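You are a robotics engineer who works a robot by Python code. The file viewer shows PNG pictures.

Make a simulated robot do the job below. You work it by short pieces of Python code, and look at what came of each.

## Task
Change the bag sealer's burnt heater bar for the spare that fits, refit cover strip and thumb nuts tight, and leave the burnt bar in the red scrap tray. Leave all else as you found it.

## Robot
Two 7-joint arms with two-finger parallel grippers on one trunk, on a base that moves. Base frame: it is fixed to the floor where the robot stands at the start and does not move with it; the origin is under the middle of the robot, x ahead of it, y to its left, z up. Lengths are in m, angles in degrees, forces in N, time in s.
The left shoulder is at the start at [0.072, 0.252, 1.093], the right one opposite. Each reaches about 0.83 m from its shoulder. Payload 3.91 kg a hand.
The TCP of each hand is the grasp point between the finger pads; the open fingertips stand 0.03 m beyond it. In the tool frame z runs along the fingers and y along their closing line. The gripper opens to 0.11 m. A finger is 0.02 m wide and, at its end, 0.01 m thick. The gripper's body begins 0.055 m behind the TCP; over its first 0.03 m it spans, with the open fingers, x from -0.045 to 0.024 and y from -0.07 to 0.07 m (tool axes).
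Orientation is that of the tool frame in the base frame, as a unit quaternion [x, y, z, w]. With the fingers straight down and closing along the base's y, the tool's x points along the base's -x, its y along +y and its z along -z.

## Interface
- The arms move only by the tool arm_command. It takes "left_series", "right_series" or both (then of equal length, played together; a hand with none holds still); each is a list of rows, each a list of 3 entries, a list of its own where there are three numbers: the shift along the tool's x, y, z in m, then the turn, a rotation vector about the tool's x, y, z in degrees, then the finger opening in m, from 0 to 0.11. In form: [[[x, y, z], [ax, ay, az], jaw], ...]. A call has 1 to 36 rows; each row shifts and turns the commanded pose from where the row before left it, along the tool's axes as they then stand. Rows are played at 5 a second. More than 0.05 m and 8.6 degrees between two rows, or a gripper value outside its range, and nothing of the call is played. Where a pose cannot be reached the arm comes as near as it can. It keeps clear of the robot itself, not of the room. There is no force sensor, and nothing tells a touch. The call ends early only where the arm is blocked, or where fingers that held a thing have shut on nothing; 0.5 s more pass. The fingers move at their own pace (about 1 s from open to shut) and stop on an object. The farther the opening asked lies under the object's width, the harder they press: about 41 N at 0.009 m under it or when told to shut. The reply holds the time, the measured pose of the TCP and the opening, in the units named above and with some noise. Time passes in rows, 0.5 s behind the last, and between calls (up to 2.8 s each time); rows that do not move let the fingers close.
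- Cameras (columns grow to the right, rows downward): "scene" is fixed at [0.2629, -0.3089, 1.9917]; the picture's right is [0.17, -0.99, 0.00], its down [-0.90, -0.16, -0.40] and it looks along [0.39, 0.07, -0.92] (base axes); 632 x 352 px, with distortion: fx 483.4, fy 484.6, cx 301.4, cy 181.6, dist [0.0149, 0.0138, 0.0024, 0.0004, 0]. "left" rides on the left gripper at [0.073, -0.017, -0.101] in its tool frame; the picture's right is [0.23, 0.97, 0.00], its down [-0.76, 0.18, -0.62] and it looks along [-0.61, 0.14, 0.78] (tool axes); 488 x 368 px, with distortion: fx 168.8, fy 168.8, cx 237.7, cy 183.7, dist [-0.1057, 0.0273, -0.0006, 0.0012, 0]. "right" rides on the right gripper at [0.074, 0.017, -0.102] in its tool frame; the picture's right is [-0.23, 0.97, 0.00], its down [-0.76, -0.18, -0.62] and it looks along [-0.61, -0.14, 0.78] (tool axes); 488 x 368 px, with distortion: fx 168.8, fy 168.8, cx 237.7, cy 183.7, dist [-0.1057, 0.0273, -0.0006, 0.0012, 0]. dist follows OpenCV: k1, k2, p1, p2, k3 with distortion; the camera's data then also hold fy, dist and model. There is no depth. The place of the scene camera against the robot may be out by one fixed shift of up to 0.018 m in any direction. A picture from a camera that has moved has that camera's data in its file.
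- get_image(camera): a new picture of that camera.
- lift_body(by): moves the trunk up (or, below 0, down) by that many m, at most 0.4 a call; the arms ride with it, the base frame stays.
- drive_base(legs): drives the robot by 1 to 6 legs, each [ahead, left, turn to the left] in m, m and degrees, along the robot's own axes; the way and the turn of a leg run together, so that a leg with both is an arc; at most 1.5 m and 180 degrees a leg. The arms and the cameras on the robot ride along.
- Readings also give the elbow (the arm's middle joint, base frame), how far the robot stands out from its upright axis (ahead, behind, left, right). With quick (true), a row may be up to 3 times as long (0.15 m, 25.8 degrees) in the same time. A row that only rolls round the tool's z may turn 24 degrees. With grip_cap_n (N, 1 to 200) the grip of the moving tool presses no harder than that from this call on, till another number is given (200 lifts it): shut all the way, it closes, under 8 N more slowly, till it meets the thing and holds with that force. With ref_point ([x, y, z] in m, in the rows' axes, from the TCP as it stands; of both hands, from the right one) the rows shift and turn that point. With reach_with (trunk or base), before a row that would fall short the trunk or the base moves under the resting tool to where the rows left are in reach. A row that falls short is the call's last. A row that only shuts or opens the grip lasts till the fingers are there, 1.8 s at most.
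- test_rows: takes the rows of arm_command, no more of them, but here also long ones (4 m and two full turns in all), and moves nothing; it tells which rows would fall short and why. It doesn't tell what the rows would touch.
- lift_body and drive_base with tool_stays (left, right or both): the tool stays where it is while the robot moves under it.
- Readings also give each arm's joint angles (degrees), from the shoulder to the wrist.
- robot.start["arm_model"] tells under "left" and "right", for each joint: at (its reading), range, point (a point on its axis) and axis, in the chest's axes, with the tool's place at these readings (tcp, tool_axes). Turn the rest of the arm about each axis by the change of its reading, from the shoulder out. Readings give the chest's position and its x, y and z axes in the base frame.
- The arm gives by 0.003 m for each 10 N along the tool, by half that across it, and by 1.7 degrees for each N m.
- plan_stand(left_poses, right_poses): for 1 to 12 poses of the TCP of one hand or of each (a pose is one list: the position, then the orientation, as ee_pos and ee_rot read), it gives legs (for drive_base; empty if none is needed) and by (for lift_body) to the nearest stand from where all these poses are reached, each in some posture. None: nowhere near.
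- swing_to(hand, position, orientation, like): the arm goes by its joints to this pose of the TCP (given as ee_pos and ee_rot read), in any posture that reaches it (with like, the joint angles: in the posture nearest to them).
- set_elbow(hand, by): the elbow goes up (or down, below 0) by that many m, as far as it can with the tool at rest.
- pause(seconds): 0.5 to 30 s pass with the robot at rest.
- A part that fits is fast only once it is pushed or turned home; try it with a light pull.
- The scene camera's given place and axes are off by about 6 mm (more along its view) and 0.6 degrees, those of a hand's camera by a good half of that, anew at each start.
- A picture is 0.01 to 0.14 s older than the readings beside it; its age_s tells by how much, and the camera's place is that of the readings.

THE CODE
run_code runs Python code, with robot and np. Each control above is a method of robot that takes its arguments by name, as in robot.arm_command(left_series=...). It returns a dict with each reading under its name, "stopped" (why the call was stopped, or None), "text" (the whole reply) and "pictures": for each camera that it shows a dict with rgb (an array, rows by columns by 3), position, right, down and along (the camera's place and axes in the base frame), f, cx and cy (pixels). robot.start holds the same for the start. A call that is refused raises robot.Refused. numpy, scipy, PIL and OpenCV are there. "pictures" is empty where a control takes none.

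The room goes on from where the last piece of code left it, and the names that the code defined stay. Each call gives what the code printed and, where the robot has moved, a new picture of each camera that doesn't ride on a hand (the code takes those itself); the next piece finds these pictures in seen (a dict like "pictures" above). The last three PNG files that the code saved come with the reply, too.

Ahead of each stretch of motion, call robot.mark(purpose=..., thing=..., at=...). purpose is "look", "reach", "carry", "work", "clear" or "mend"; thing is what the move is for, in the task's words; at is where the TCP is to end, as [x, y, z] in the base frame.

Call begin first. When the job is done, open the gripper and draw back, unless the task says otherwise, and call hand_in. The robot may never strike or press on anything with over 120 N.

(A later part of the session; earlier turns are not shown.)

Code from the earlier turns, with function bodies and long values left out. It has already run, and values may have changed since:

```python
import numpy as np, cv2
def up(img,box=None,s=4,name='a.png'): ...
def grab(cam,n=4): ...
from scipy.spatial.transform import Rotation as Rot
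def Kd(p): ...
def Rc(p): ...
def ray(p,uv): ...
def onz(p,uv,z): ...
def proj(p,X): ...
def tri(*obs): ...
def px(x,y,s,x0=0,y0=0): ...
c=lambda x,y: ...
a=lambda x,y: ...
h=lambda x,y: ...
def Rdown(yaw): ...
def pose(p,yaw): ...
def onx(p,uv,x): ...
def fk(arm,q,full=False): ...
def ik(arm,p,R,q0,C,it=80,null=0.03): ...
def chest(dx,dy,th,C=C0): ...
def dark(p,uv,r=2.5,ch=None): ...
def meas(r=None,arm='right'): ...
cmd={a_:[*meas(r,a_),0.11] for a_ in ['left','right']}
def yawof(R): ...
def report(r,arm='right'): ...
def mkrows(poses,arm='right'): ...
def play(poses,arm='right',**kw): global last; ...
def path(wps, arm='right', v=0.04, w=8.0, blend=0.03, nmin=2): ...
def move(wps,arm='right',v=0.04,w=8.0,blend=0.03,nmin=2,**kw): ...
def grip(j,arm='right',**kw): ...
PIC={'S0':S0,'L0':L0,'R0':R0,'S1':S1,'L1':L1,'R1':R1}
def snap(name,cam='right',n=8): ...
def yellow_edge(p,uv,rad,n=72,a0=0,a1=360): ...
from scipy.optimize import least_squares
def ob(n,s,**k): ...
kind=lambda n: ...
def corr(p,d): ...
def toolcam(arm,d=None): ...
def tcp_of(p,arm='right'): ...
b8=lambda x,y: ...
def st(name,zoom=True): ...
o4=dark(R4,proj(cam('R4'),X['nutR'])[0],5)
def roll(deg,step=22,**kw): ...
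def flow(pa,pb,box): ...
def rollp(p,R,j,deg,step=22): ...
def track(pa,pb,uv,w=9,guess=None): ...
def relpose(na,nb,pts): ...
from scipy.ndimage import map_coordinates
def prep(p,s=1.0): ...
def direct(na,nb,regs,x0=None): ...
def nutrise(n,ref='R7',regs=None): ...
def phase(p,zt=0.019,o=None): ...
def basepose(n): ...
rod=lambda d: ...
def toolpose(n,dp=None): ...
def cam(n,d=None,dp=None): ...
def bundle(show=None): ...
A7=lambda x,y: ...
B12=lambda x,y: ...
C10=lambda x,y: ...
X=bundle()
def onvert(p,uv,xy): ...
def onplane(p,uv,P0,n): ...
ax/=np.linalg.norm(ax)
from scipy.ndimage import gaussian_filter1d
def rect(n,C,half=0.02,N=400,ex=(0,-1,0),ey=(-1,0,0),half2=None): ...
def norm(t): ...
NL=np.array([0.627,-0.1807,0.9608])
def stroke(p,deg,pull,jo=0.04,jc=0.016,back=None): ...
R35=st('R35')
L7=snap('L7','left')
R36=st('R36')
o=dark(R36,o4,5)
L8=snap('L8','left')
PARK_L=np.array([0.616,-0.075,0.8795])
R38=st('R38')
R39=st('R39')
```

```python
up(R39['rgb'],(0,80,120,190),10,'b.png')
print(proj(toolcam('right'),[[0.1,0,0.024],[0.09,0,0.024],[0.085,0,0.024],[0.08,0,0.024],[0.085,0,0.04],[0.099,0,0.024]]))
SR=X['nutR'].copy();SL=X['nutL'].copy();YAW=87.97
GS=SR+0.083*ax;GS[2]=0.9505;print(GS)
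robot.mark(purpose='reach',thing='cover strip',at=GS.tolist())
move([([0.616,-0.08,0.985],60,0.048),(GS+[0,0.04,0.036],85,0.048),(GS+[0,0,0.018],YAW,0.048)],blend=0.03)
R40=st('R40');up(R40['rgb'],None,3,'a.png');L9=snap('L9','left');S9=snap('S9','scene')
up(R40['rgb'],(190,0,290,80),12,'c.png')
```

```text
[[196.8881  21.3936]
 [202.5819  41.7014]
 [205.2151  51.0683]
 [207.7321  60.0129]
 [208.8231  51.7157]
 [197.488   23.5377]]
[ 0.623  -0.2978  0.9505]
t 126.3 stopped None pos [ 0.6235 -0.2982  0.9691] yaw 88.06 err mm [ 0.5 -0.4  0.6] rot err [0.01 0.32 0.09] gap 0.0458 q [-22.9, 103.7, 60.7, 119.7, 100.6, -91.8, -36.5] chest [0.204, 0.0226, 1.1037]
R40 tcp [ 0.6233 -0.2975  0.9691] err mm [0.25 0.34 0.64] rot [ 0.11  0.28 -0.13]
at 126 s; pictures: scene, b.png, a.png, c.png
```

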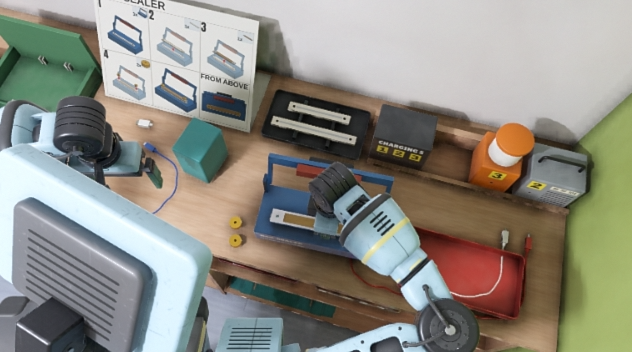

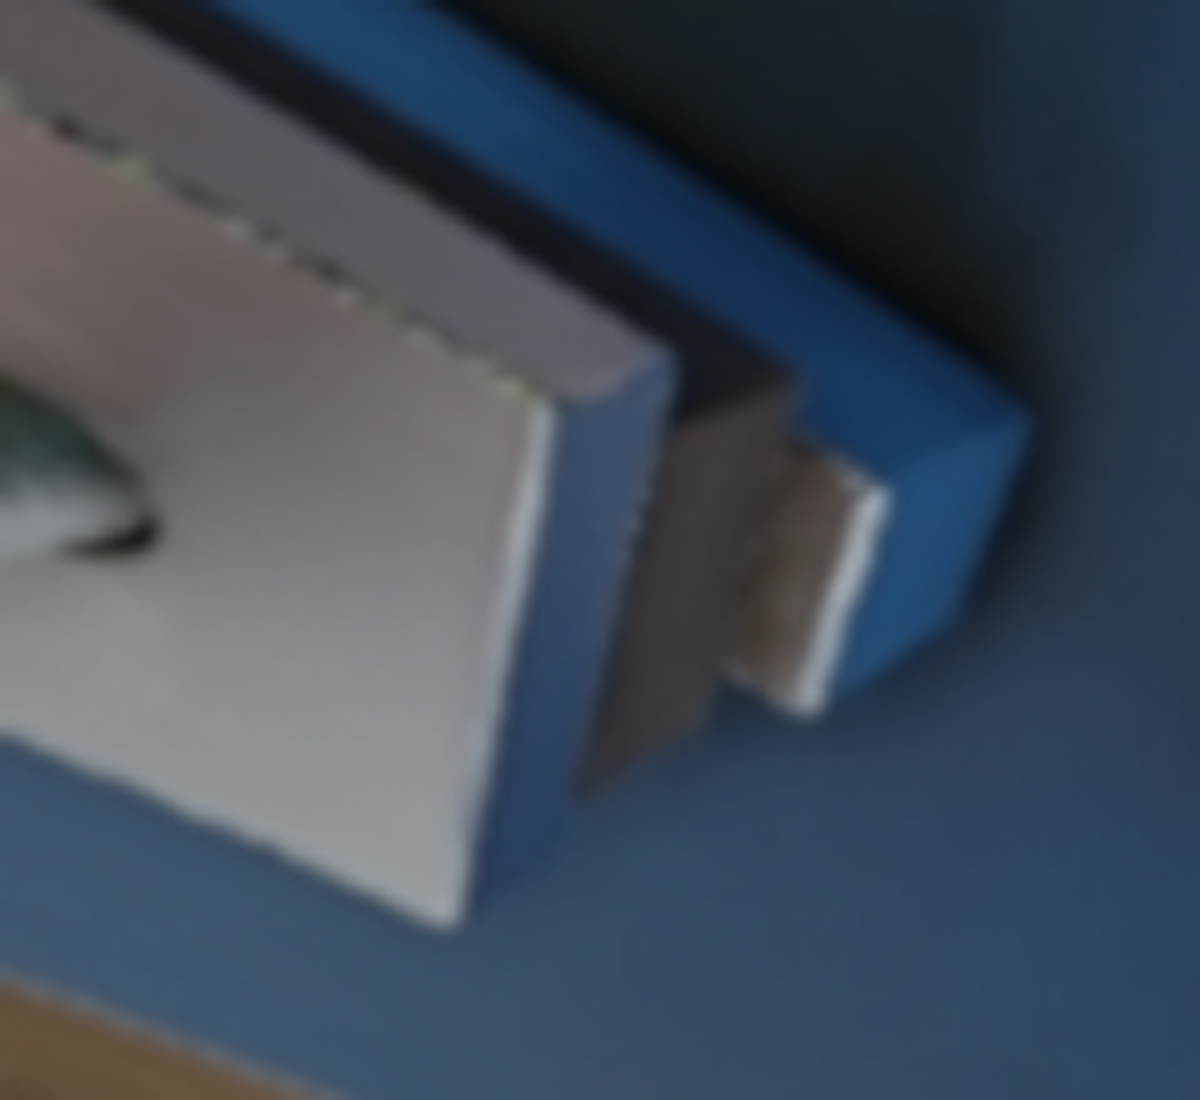

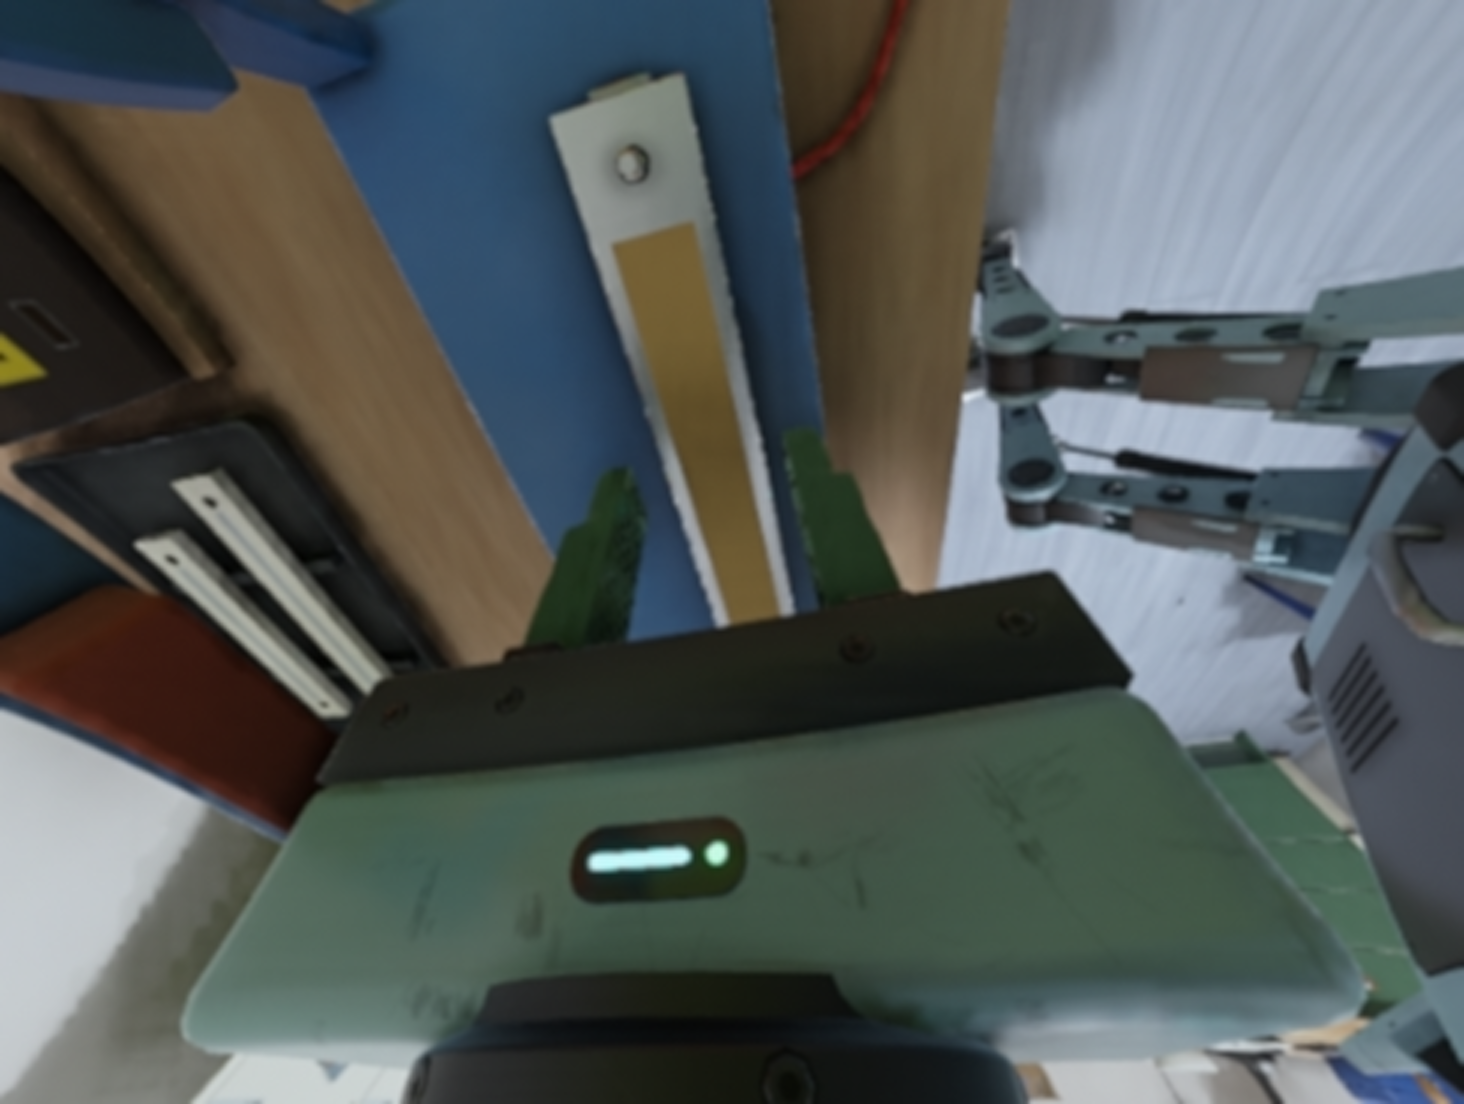

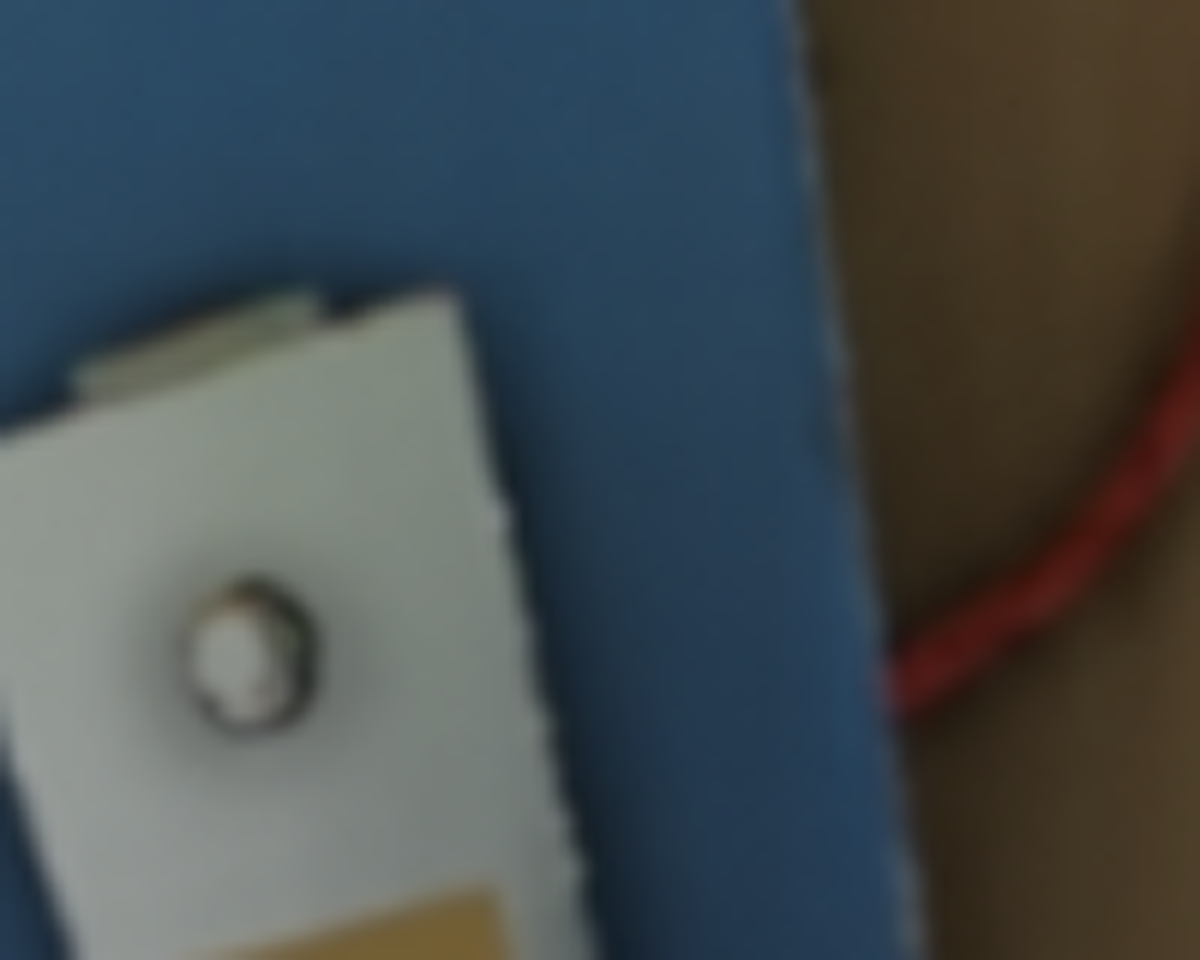

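```python
def edges(p,cm,z,xs,y0,sign,feat,O=np.zeros(3),ex=np.array([1.,0,0]),ey=np.array([0,1.,0]),rng=0.004):
    g=p['rgb'].astype(np.float32);F=feat(g);out=[]
    yy=np.arange(y0-rng,y0+rng,0.00005)
    for x in xs:
        val=0
        for dx in np.linspace(-0.002,0.002,5):
            P=O+(x+dx)*ex+yy[:,None]*ey;P[:,2]=z;uv=proj(cm,P);val=val+map_coordinates(F,[uv[:,1],uv[:,0]],order=1)
        out.append(yy[(sign*gaussian_filter1d(val,12,order=1)).argmax()])
    return np.array(out)
yel=lambda g:(g[...,0]-g[...,2])/(g.sum(2)+10)
def fitl(xs,y): return least_squares(lambda q:(q[0]+q[1]*xs-y)*1000,[np.median(y),0],loss='soft_l1',f_scale=0.1).x
def tapeline(n,zt):
    p=PIC[n];tc=toolcam('right');xs=np.linspace(-0.045,0.06,22)
    l1=fitl(xs,edges(p,tc,zt,xs,-0.011,1,yel));l2=fitl(xs,edges(p,tc,zt,xs,0.011,-1,yel))
    e=edges(p,tc,zt,np.linspace(-0.006,0.006,5),0.067,-1,yel,ex=np.array([0,1.,0]),ey=np.array([1.,0,0]))
    print(n,'tape y0 mm %.2f width %.2f angle %.2f taper %.2f end x %.2f'%((l1[0]+l2[0])*500,(l2[0]-l1[0])*1000,np.degrees(l1[1]+l2[1])/2,np.degrees(l2[1]-l1[1]),e.mean()*1000))
tapeline('R40',0.9691-0.9268)
print('hole',onz(toolcam('right'),px(250,657,12,190,0),0.9691-0.9268),onz(cam('R40'),px(250,657,12,190,0),0.9268),'tip',onz(cam('R40'),px(233,660,12,190,0),0.935))
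D10=lambda x,y:px(x,y,10,0,80);c39=cam('R39')
for nme,u in [('strip top',(548,400)),('strip bot',(680,350))]:print(nme,onvert(c39,D10(*u),X['sFL']))
E=SL+0.0145*ax
for nme,u in [('strip top',(548,400)),('strip top back',(460,935)),('strip bot',(680,350)),('bar bot',(805,378)),('bar bot back',(705,735)),('bar hidden top back',(580,800))]:print(nme,onplane(c39,D10(*u),E,ax))
P=onz(c39,D10(1033,412),0.899);print(P,onvert(c39,D10(890,490),P),onz(c39,D10(965,625),0.899))
```

```text
R40 tape y0 mm 0.38 width 20.43 angle 0.08 taper 1.09 end x 67.75
hole [0.0834 0.0003 0.0423] [ 0.6199 -0.3811  0.9268] tip [ 0.6199 -0.3808  0.935 ]
strip top [ 0.6113 -0.1661  0.9276]
strip bot [ 0.6113 -0.1662  0.9218]
strip top [ 0.6106 -0.1656  0.9284]
strip top back [ 0.6426 -0.1667  0.9277]
strip bot [ 0.6104 -0.1656  0.9228]
bar bot [ 0.6149 -0.1657  0.9151]
bar bot back [ 0.6384 -0.1666  0.9147]
bar hidden top back [ 0.6374 -0.1665  0.9223]
[ 0.6223 -0.1641  0.899 ] [ 0.6223 -0.164   0.91  ] [ 0.638  -0.1639  0.899 ]
at 126 s; pictures: none, as the robot has not moved
```

```python
cmd['right'][0]=cmd['right'][0]+[0.0002,0,0.0002]
move([(GS,YAW,0.044)],v=0.01)
R41=st('R41');tapeline('R41',0.0235)
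grip(0.02)
R42=st('R42');tapeline('R42',0.0235);L42=snap('L42','left');S42=snap('S42','scene')
up(R42['rgb'],(150,0,330,215),5,'a.png')
robot.mark(purpose='carry',thing='cover strip',at=[0.545,-0.275,0.878])
move([(GS+[0,0,0.005],YAW,None)],v=0.003)
R43=st('R43');tapeline('R43',0.0235);L43=snap('L43','left')
up(R43['rgb'],(150,0,330,215),5,'b.png');up(np.vstack([L42['rgb'][45:100,20:130],L43['rgb'][45:100,20:130]]),None,10,'c.png')
```

```text
t 127.3 stopped None pos [ 0.6232 -0.2975  0.9501] yaw 87.89 err mm [ 0.2  0.3 -0.4] rot err [-0.08  0.24 -0.08] gap 0.0431 q [-24.4, 103.5, 59.1, 120.3, 98.7, -89.4, -36.3] chest [0.204, 0.0225, 1.1037]
R41 tcp [ 0.6235 -0.2971  0.9505] err mm [0.49 0.77 0.03] rot [ 0.03  0.3  -0.19]
R41 tape y0 mm 0.54 width 20.59 angle -0.02 taper 1.02 end x 67.90
t 127.9 stopped None pos [ 0.6231 -0.2975  0.9502] yaw 87.89 err mm [ 0.1  0.3 -0.3] rot err [-0.08  0.24 -0.08] gap 0.0309 q [-24.4, 103.5, 59.1, 120.3, 98.7, -89.4, -36.3] chest [0.2039, 0.0226, 1.1037]
R42 tcp [ 0.6234 -0.2972  0.9506] err mm [0.42 0.69 0.15] rot [ 0.04  0.28 -0.18]
R42 tape y0 mm -0.06 width 20.65 angle -0.10 taper 1.17 end x 67.89
t 128.9 stopped None pos [ 0.6236 -0.2975  0.9548] yaw 88.06 err mm [ 0.6  0.3 -0.7] rot err [-0.08  0.24  0.09] gap 0.0309 q [-23.8, 103.5, 59.3, 120.2, 99.2, -90.0, -36.4] chest [0.204, 0.0225, 1.1037]
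R43 tcp [ 0.6231 -0.2967  0.9557] err mm [0.09 1.12 0.21] rot [-0.01  0.23 -0.16]
R43 tape y0 mm -0.03 width 20.61 angle -0.11 taper 1.13 end x 67.88
at 129 s; pictures: scene, a.png, b.png, c.png
```

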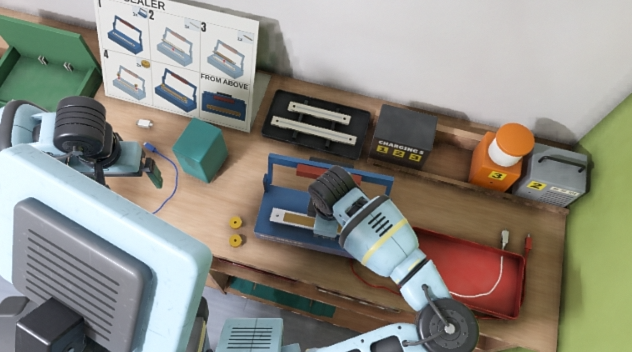

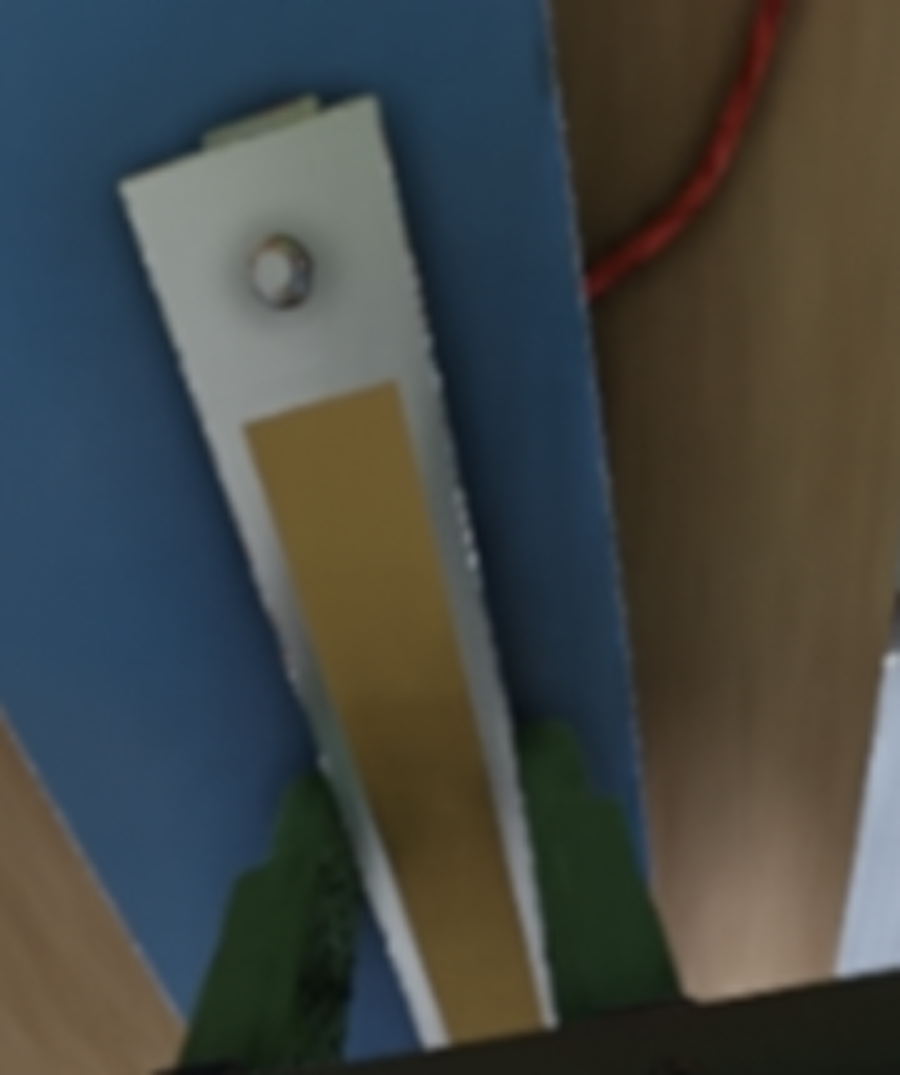

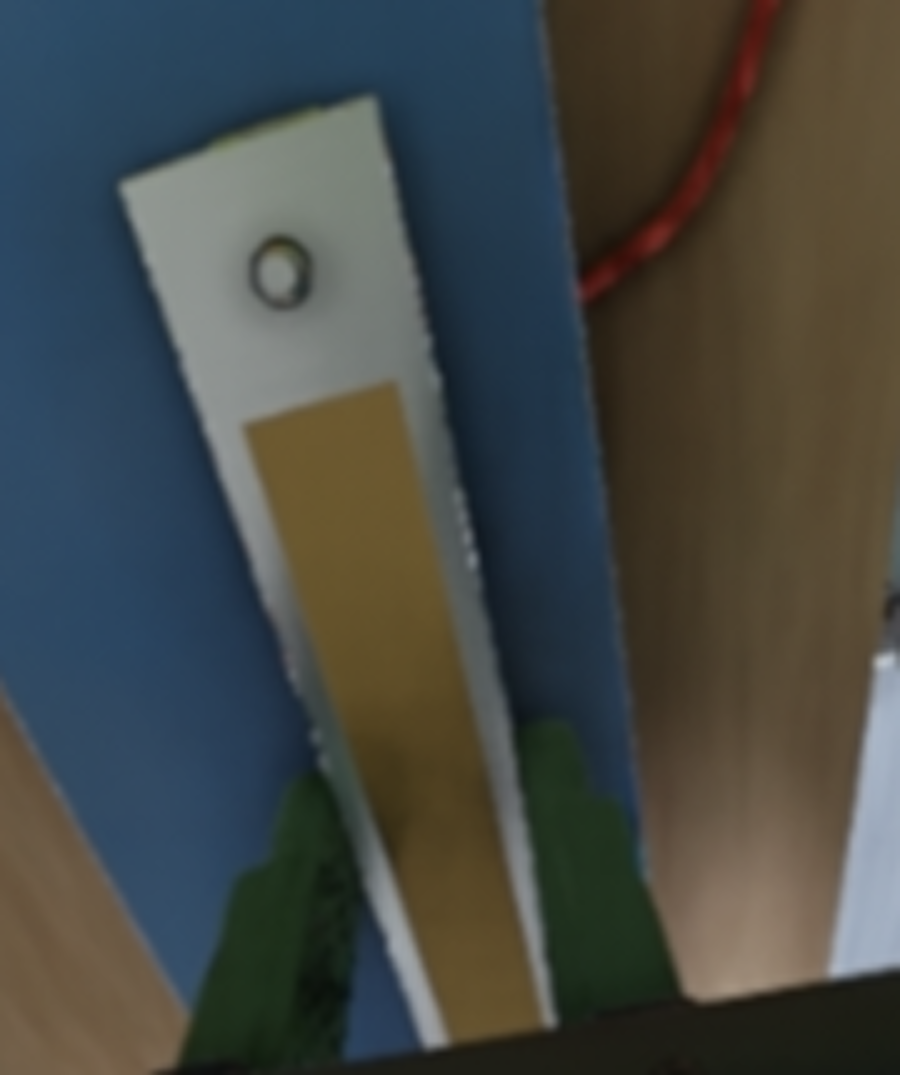

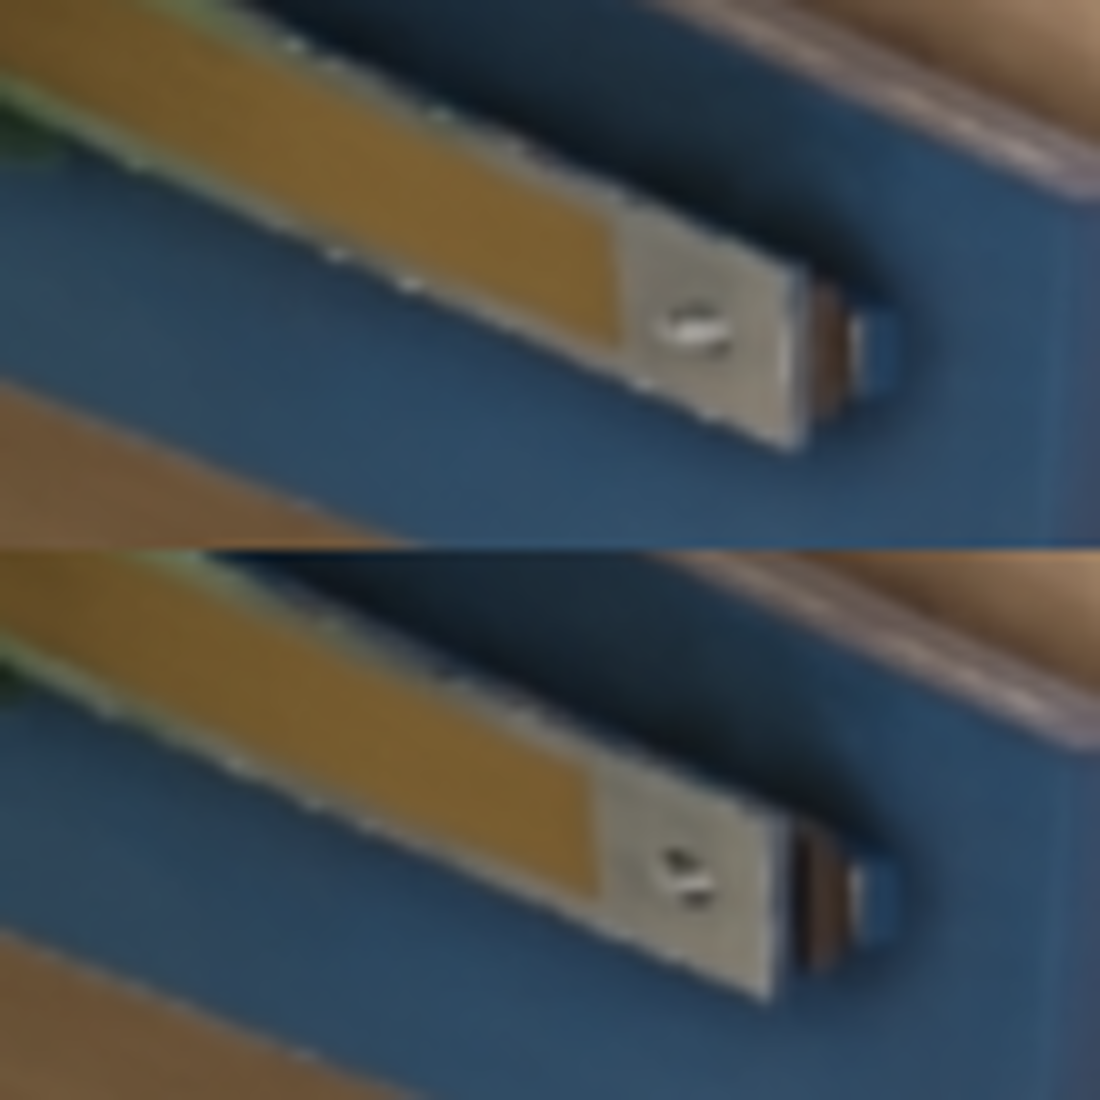

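```python
move([(GS+[0,0,0.016],YAW,None)],v=0.005)
R44=st('R44');tapeline('R44',0.0235);L44=snap('L44','left');S44=snap('S44','scene')
up(R44['rgb'],(150,0,330,215),5,'b.png');up(L44['rgb'][45:100,20:130],None,10,'c.png')
for u in [(1005,20),(985,240),(960,420),(938,570),(795,175),(850,130),(900,10)]:print(onz(cam('R40'),h(*u),0.847))
print('edge',onz(cam('R23'),h(900,68),0.847),onz(cam('R23'),h(1140,5),0.847))
tc=toolcam('right');print('finger outer',[onx(tc,h(*u),0.011) for u in [(820,432),(832,472),(850,475),(900,592)]])
PARK_S=np.array([0.539,-0.272,0.8775])
A=path([(GS+[0,0,0.024],YAW,None),([0.539,-0.274,0.972],85,None),(PARK_S+[0,0,0.012],85,None)],v=0.03,blend=0.02)
print(robot.test_rows(right_series=mkrows(A))['text'])
```

```text
t 129.9 stopped None pos [ 0.6221 -0.2962  0.9669] yaw 88.06 err mm [-0.9  1.6  0.4] rot err [-0.08  0.24  0.09] gap 0.0309 q [-23.9, 103.5, 62.0, 120.0, 100.4, -92.2, -36.1] chest [0.203, 0.0218, 1.1024]
R44 tcp [ 0.6223 -0.2971  0.9677] err mm [-0.69  0.71  1.2 ] rot [-0.08  0.3  -0.12]
R44 tape y0 mm -0.04 width 20.61 angle -0.09 taper 1.04 end x 67.86
[ 0.4969 -0.3908  0.847 ]
[ 0.5015 -0.3254  0.847 ]
[ 0.5116 -0.2474  0.847 ]
[ 0.5226 -0.151   0.847 ]
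[ 0.5721 -0.3653  0.847 ]
[ 0.5503 -0.3742  0.847 ]
[ 0.5305 -0.4019  0.847 ]
edge [ 0.519  -0.1613  0.847 ] [ 0.5295 -0.0734  0.847 ]
finger outer [array([0.011 , 0.0337, 0.0261]), array([0.011 , 0.0329, 0.0038]), array([0.011 , 0.0366, 0.0009]), array([ 0.011 ,  0.0368, -0.0401])]
every row is in reach
at 130 s; pictures: scene, b.png, c.png
```

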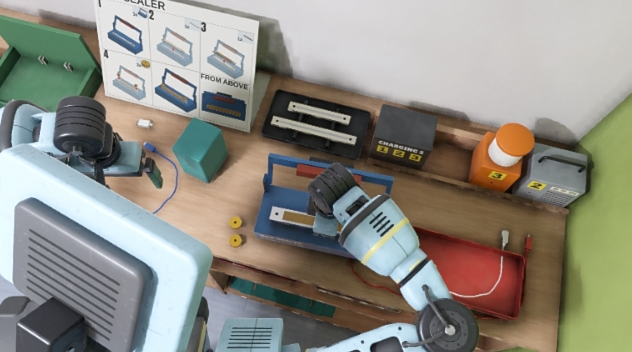

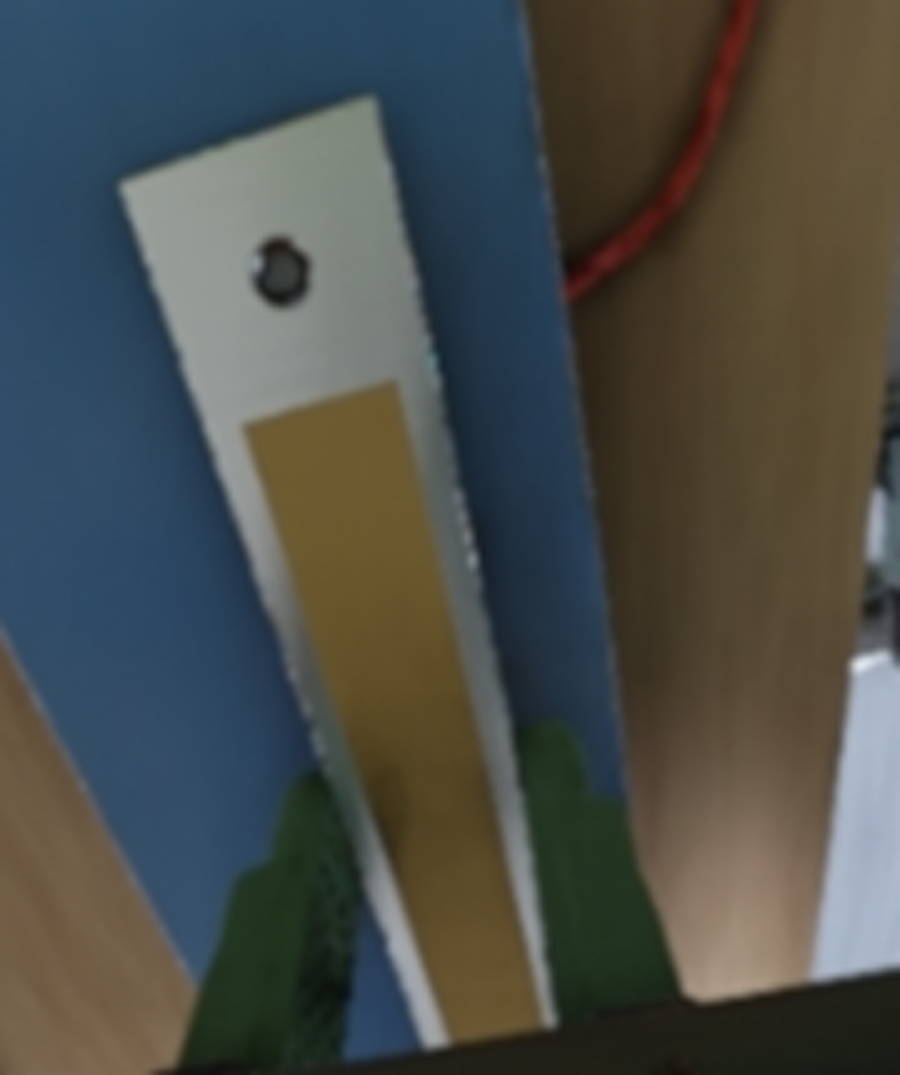

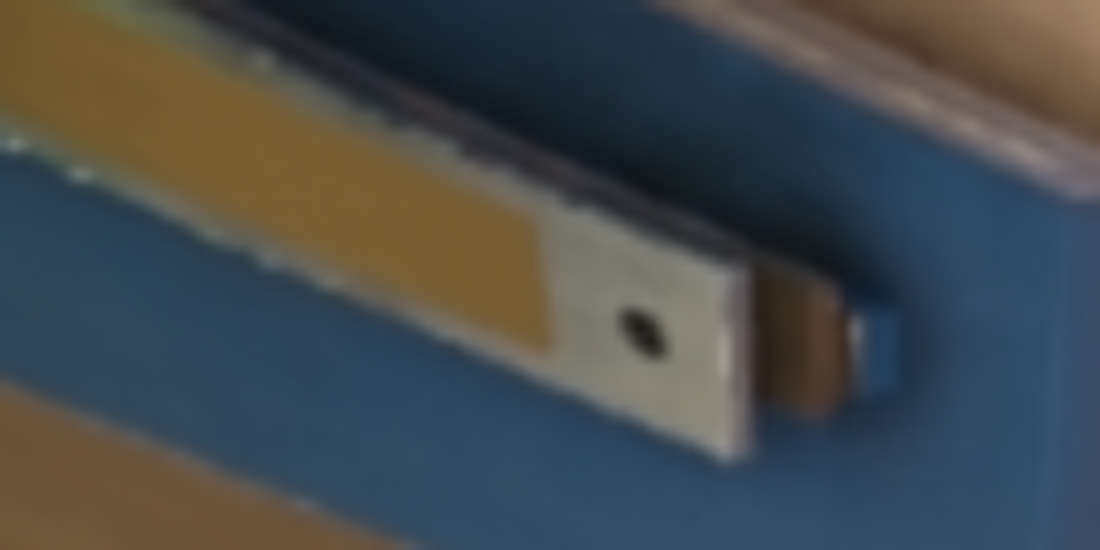

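```python
PARK_S=np.array([0.542,-0.265,0.877])
move([(GS+[0,0,0.024],YAW,None),([0.542,-0.267,0.972],85,None),(PARK_S+[0,0,0.012],85,None)],v=0.03,blend=0.02)
R45=st('R45');tapeline('R45',0.0235);up(R45['rgb'],None,3,'a.png')
move([(PARK_S,85,None)],v=0.005)
R46=st('R46');tapeline('R46',0.0235);up(R46['rgb'],(150,0,330,215),5,'b.png')
```

```text
t 131.9 stopped None pos [ 0.5403 -0.2643  0.8895] yaw 85.06 err mm [-1.7  0.7  0.5] rot err [-0.25 -0.07  0.06] gap 0.0309 q [-27.2, 98.5, 52.8, 139.3, 89.0, -83.4, -18.8] chest [0.203, 0.0217, 1.1024]
R45 tcp [ 0.5414 -0.2641  0.889 ] err mm [-0.56  0.89 -0.02] rot [-0.19 -0.04  0.02]
R45 tape y0 mm 0.00 width 20.39 angle -0.09 taper 0.71 end x 67.74
t 133.1 stopped None pos [ 0.5422 -0.2648  0.881 ] yaw 85.06 err mm [0.2 0.2 4. ] rot err [-0.16  0.01  0.06] gap 0.0309 q [-28.3, 98.9, 51.7, 138.8, 87.6, -81.9, -18.8] chest [0.2026, 0.0218, 1.1025]
R46 tcp [ 0.5429 -0.264   0.8799] err mm [0.91 1.   2.86] rot [-0.2  -0.01  0.08]
R46 tape y0 mm 0.04 width 20.27 angle -0.11 taper 0.72 end x 67.70
at 133 s; pictures: scene, a.png, b.png
```

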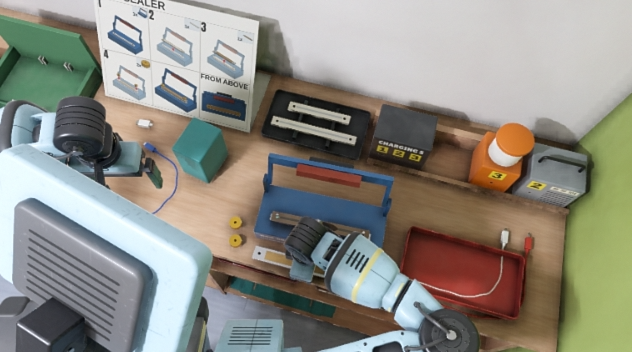

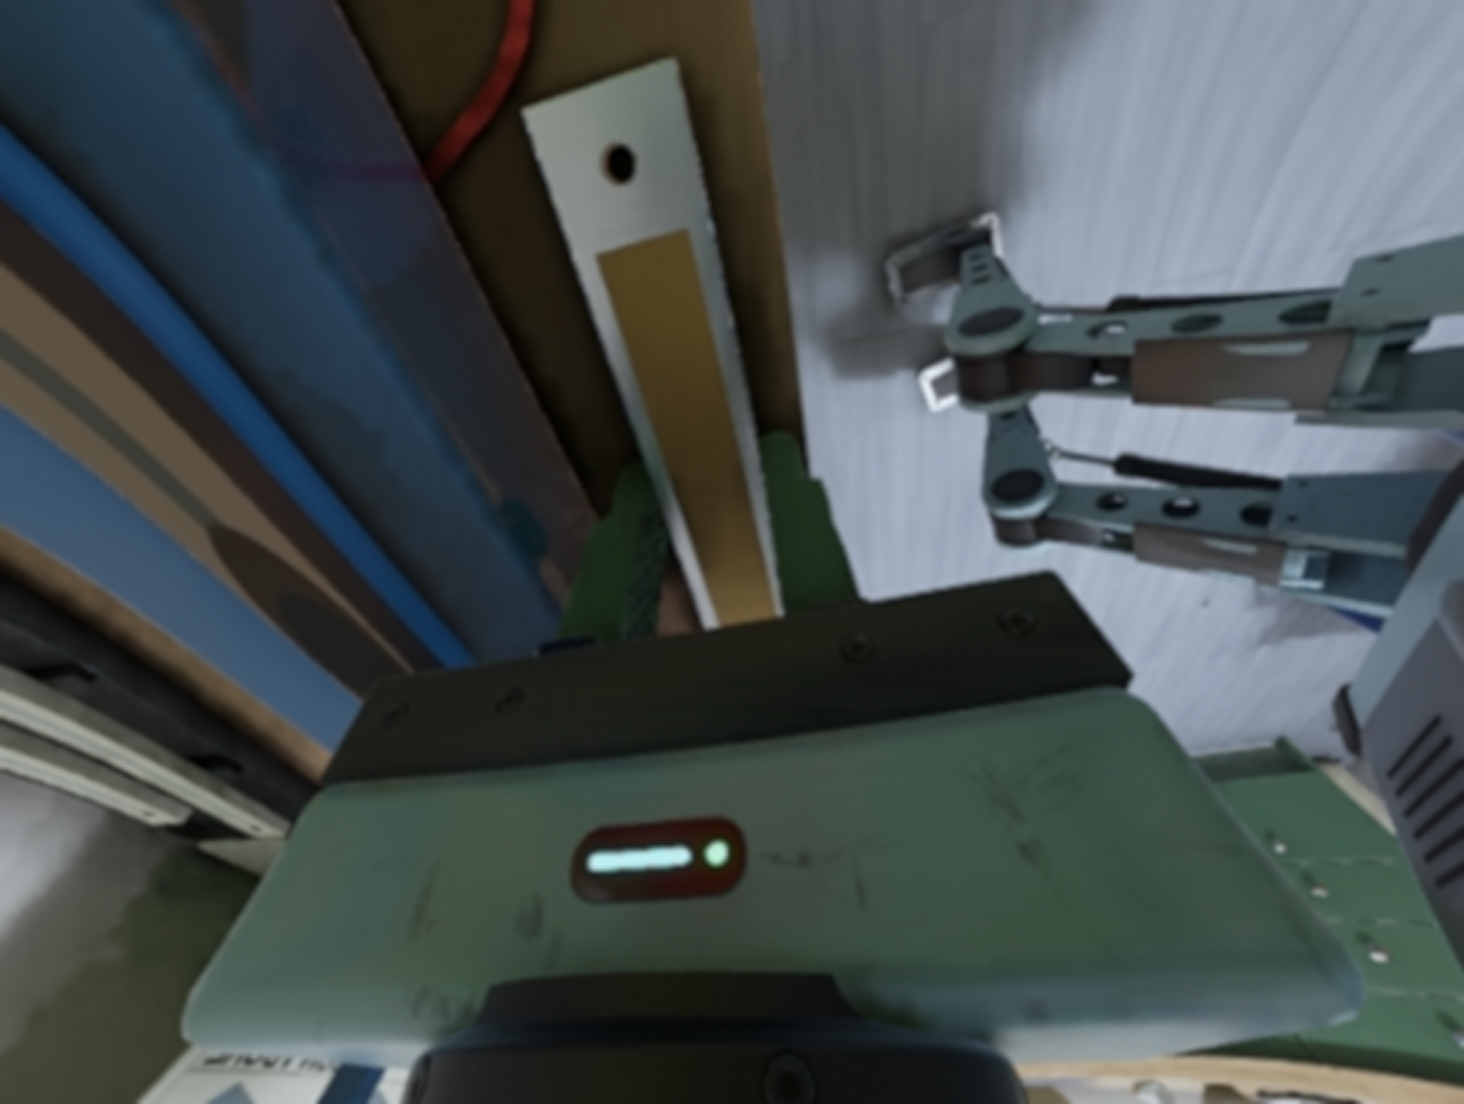

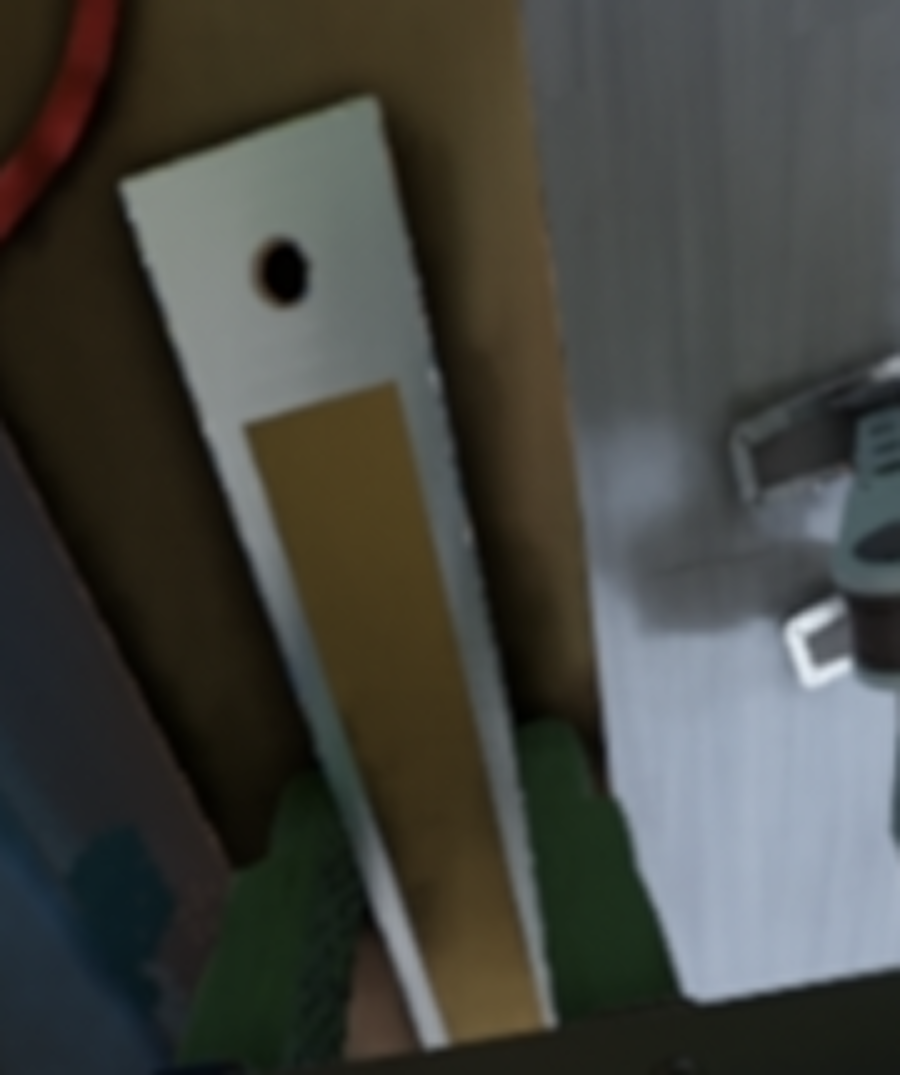

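```python
PARK_S[2]=0.8806;R=cmd['right'][1]
robot.mark(purpose='clear',thing='cover strip',at=(PARK_S+[0,0,0.05]).tolist())
play([(PARK_S,R,0.02),(PARK_S,R,0.042)])
R47=st('R47');tapeline('R47',0.0235);up(R47['rgb'],(150,0,330,215),5,'b.png')
GB=GS.copy();GB[2]=0.9425
robot.mark(purpose='reach',thing='burnt heater bar',at=GB.tolist())
move([([0.542,-0.267,0.975],85,0.042),(GB+[0,0,0.034],YAW,0.04),(GB+[0,0,0.018],YAW,0.04)],v=0.035,blend=0.025)
R48=st('R48');up(R48['rgb'],None,3,'a.png')
```

```text
t 133.8 stopped None pos [ 0.5421 -0.2636  0.8801] yaw 85.06 err mm [ 0.1  1.4 -0.5] rot err [-0.16  0.01  0.06] gap 0.0419 q [-28.0, 98.9, 51.7, 138.8, 87.8, -82.0, -18.8] chest [0.2029, 0.0218, 1.1024]
R47 tcp [ 0.5424 -0.2651  0.881 ] err mm [ 0.37 -0.14  0.36] rot [-0.1   0.05  0.04]
R47 tape y0 mm 0.79 width 19.36 angle -0.04 taper 0.50 end x 68.13
t 135.9 stopped None pos [ 0.6225 -0.2968  0.9607] yaw 87.73 err mm [-0.5  1.   0.2] rot err [ 0.09  0.24 -0.24] gap 0.0419 q [-23.1, 103.6, 59.9, 120.2, 100.0, -90.8, -36.0] chest [0.2029, 0.0218, 1.1023]
R48 tcp [ 0.6224 -0.2966  0.9603] err mm [-0.59  1.29 -0.23] rot [ 0.18  0.16 -0.32]
at 136 s; pictures: scene, b.png, a.png
```

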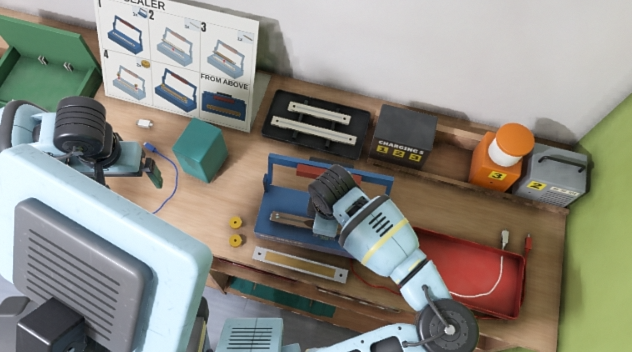

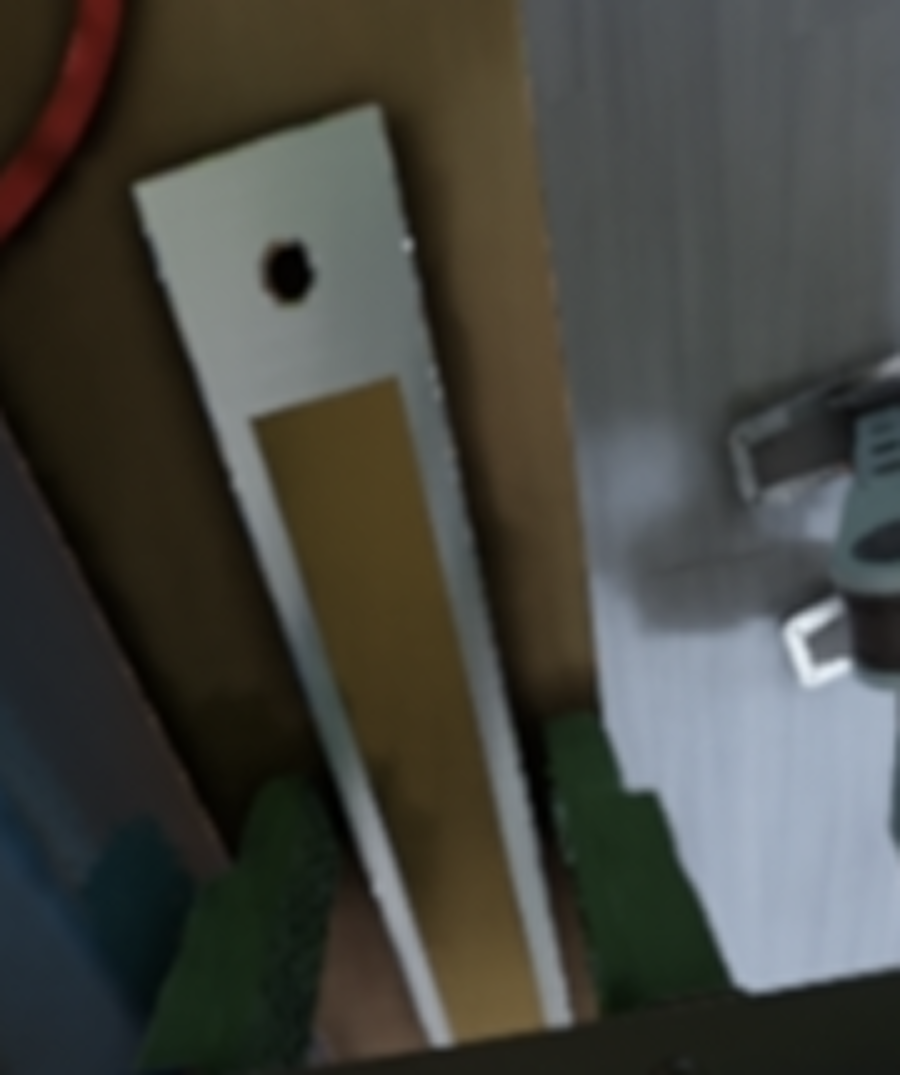

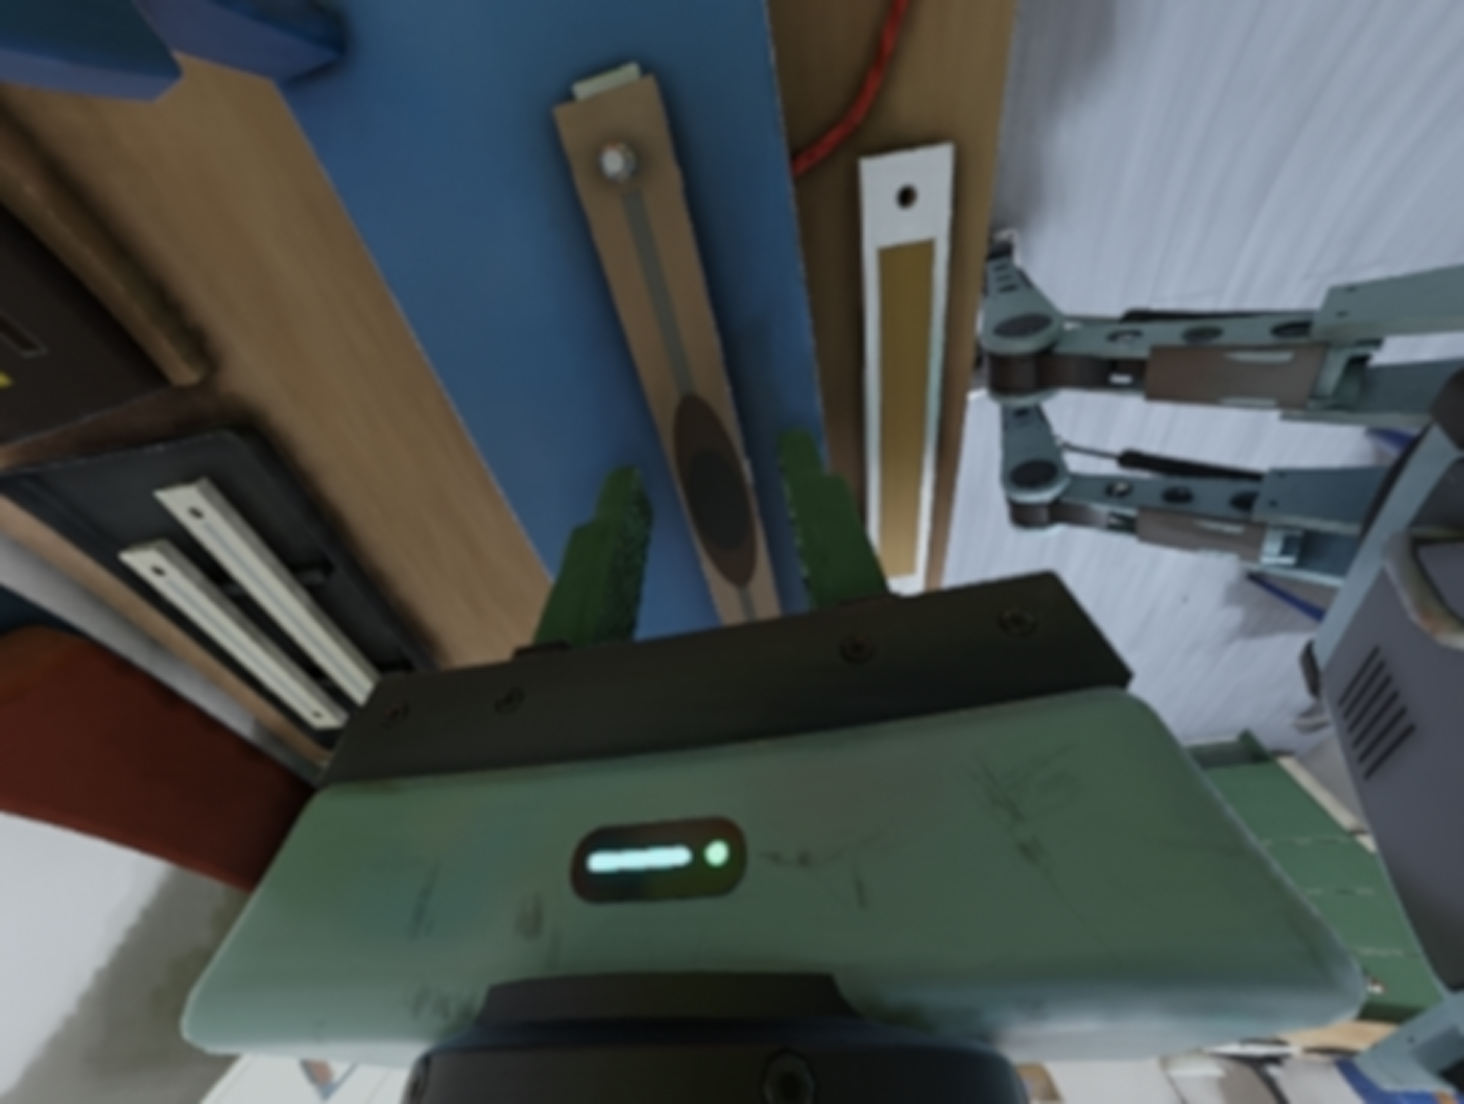

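```python
cmd['right'][0]=cmd['right'][0]+[0,0.0007,0];cmd['right'][1]=Rot.from_rotvec([0,0.12,-0.08],degrees=True)*cmd['right'][1]
GB=GS+[-0.0003,0.0003,0];GB[2]=0.9465
move([(GB,YAW,0.036)],v=0.008)
grip(0.012)
R49=st('R49');L49=snap('L49','left');S49=snap('S49','scene');up(R49['rgb'],(150,0,330,215),5,'a.png')
SCRAP=np.array([0.597,-0.64,0.886])
robot.mark(purpose='carry',thing='burnt heater bar',at=SCRAP.tolist())
move([(GB+[0,0,0.008],YAW,None)],v=0.004)
R50=st('R50');L50=snap('L50','left');up(R50['rgb'],(150,0,330,215),5,'b.png');up(np.vstack([L49['rgb'][45:100,20:130],L50['rgb'][45:100,20:130]]),None,10,'c.png')
```

```text
t 137.3 stopped None pos [ 0.6226 -0.2984  0.9472] yaw 88.22 err mm [-0.1 -0.9  0.7] rot err [ 0.16 -0.16  0.25] gap 0.0359 q [-24.1, 103.0, 58.7, 120.9, 98.1, -88.8, -36.5] chest [0.203, 0.0218, 1.1023]
t 137.9 stopped None pos [ 0.6225 -0.2984  0.9473] yaw 88.22 err mm [-0.2 -0.9  0.8] rot err [ 0.16 -0.16  0.25] gap 0.0234 q [-24.1, 103.0, 58.7, 120.9, 98.1, -88.8, -36.5] chest [0.2029, 0.0218, 1.1023]
R49 tcp [ 0.6231 -0.2972  0.9465] err mm [ 0.36  0.38 -0.01] rot [ 0.24 -0.23  0.19]
t 139.0 stopped None pos [ 0.6211 -0.2979  0.9552] yaw 88.22 err mm [-1.6 -0.4  0.7] rot err [ 0.16 -0.16  0.25] gap 0.0234 q [-23.1, 103.0, 59.1, 120.8, 99.0, -90.0, -36.5] chest [0.203, 0.0218, 1.1023]
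R50 tcp [ 0.6223 -0.299   0.956 ] err mm [-0.4  -1.47  1.47] rot [ 0.06 -0.28  0.14]
at 139 s; pictures: scene, a.png, b.png, c.png
```

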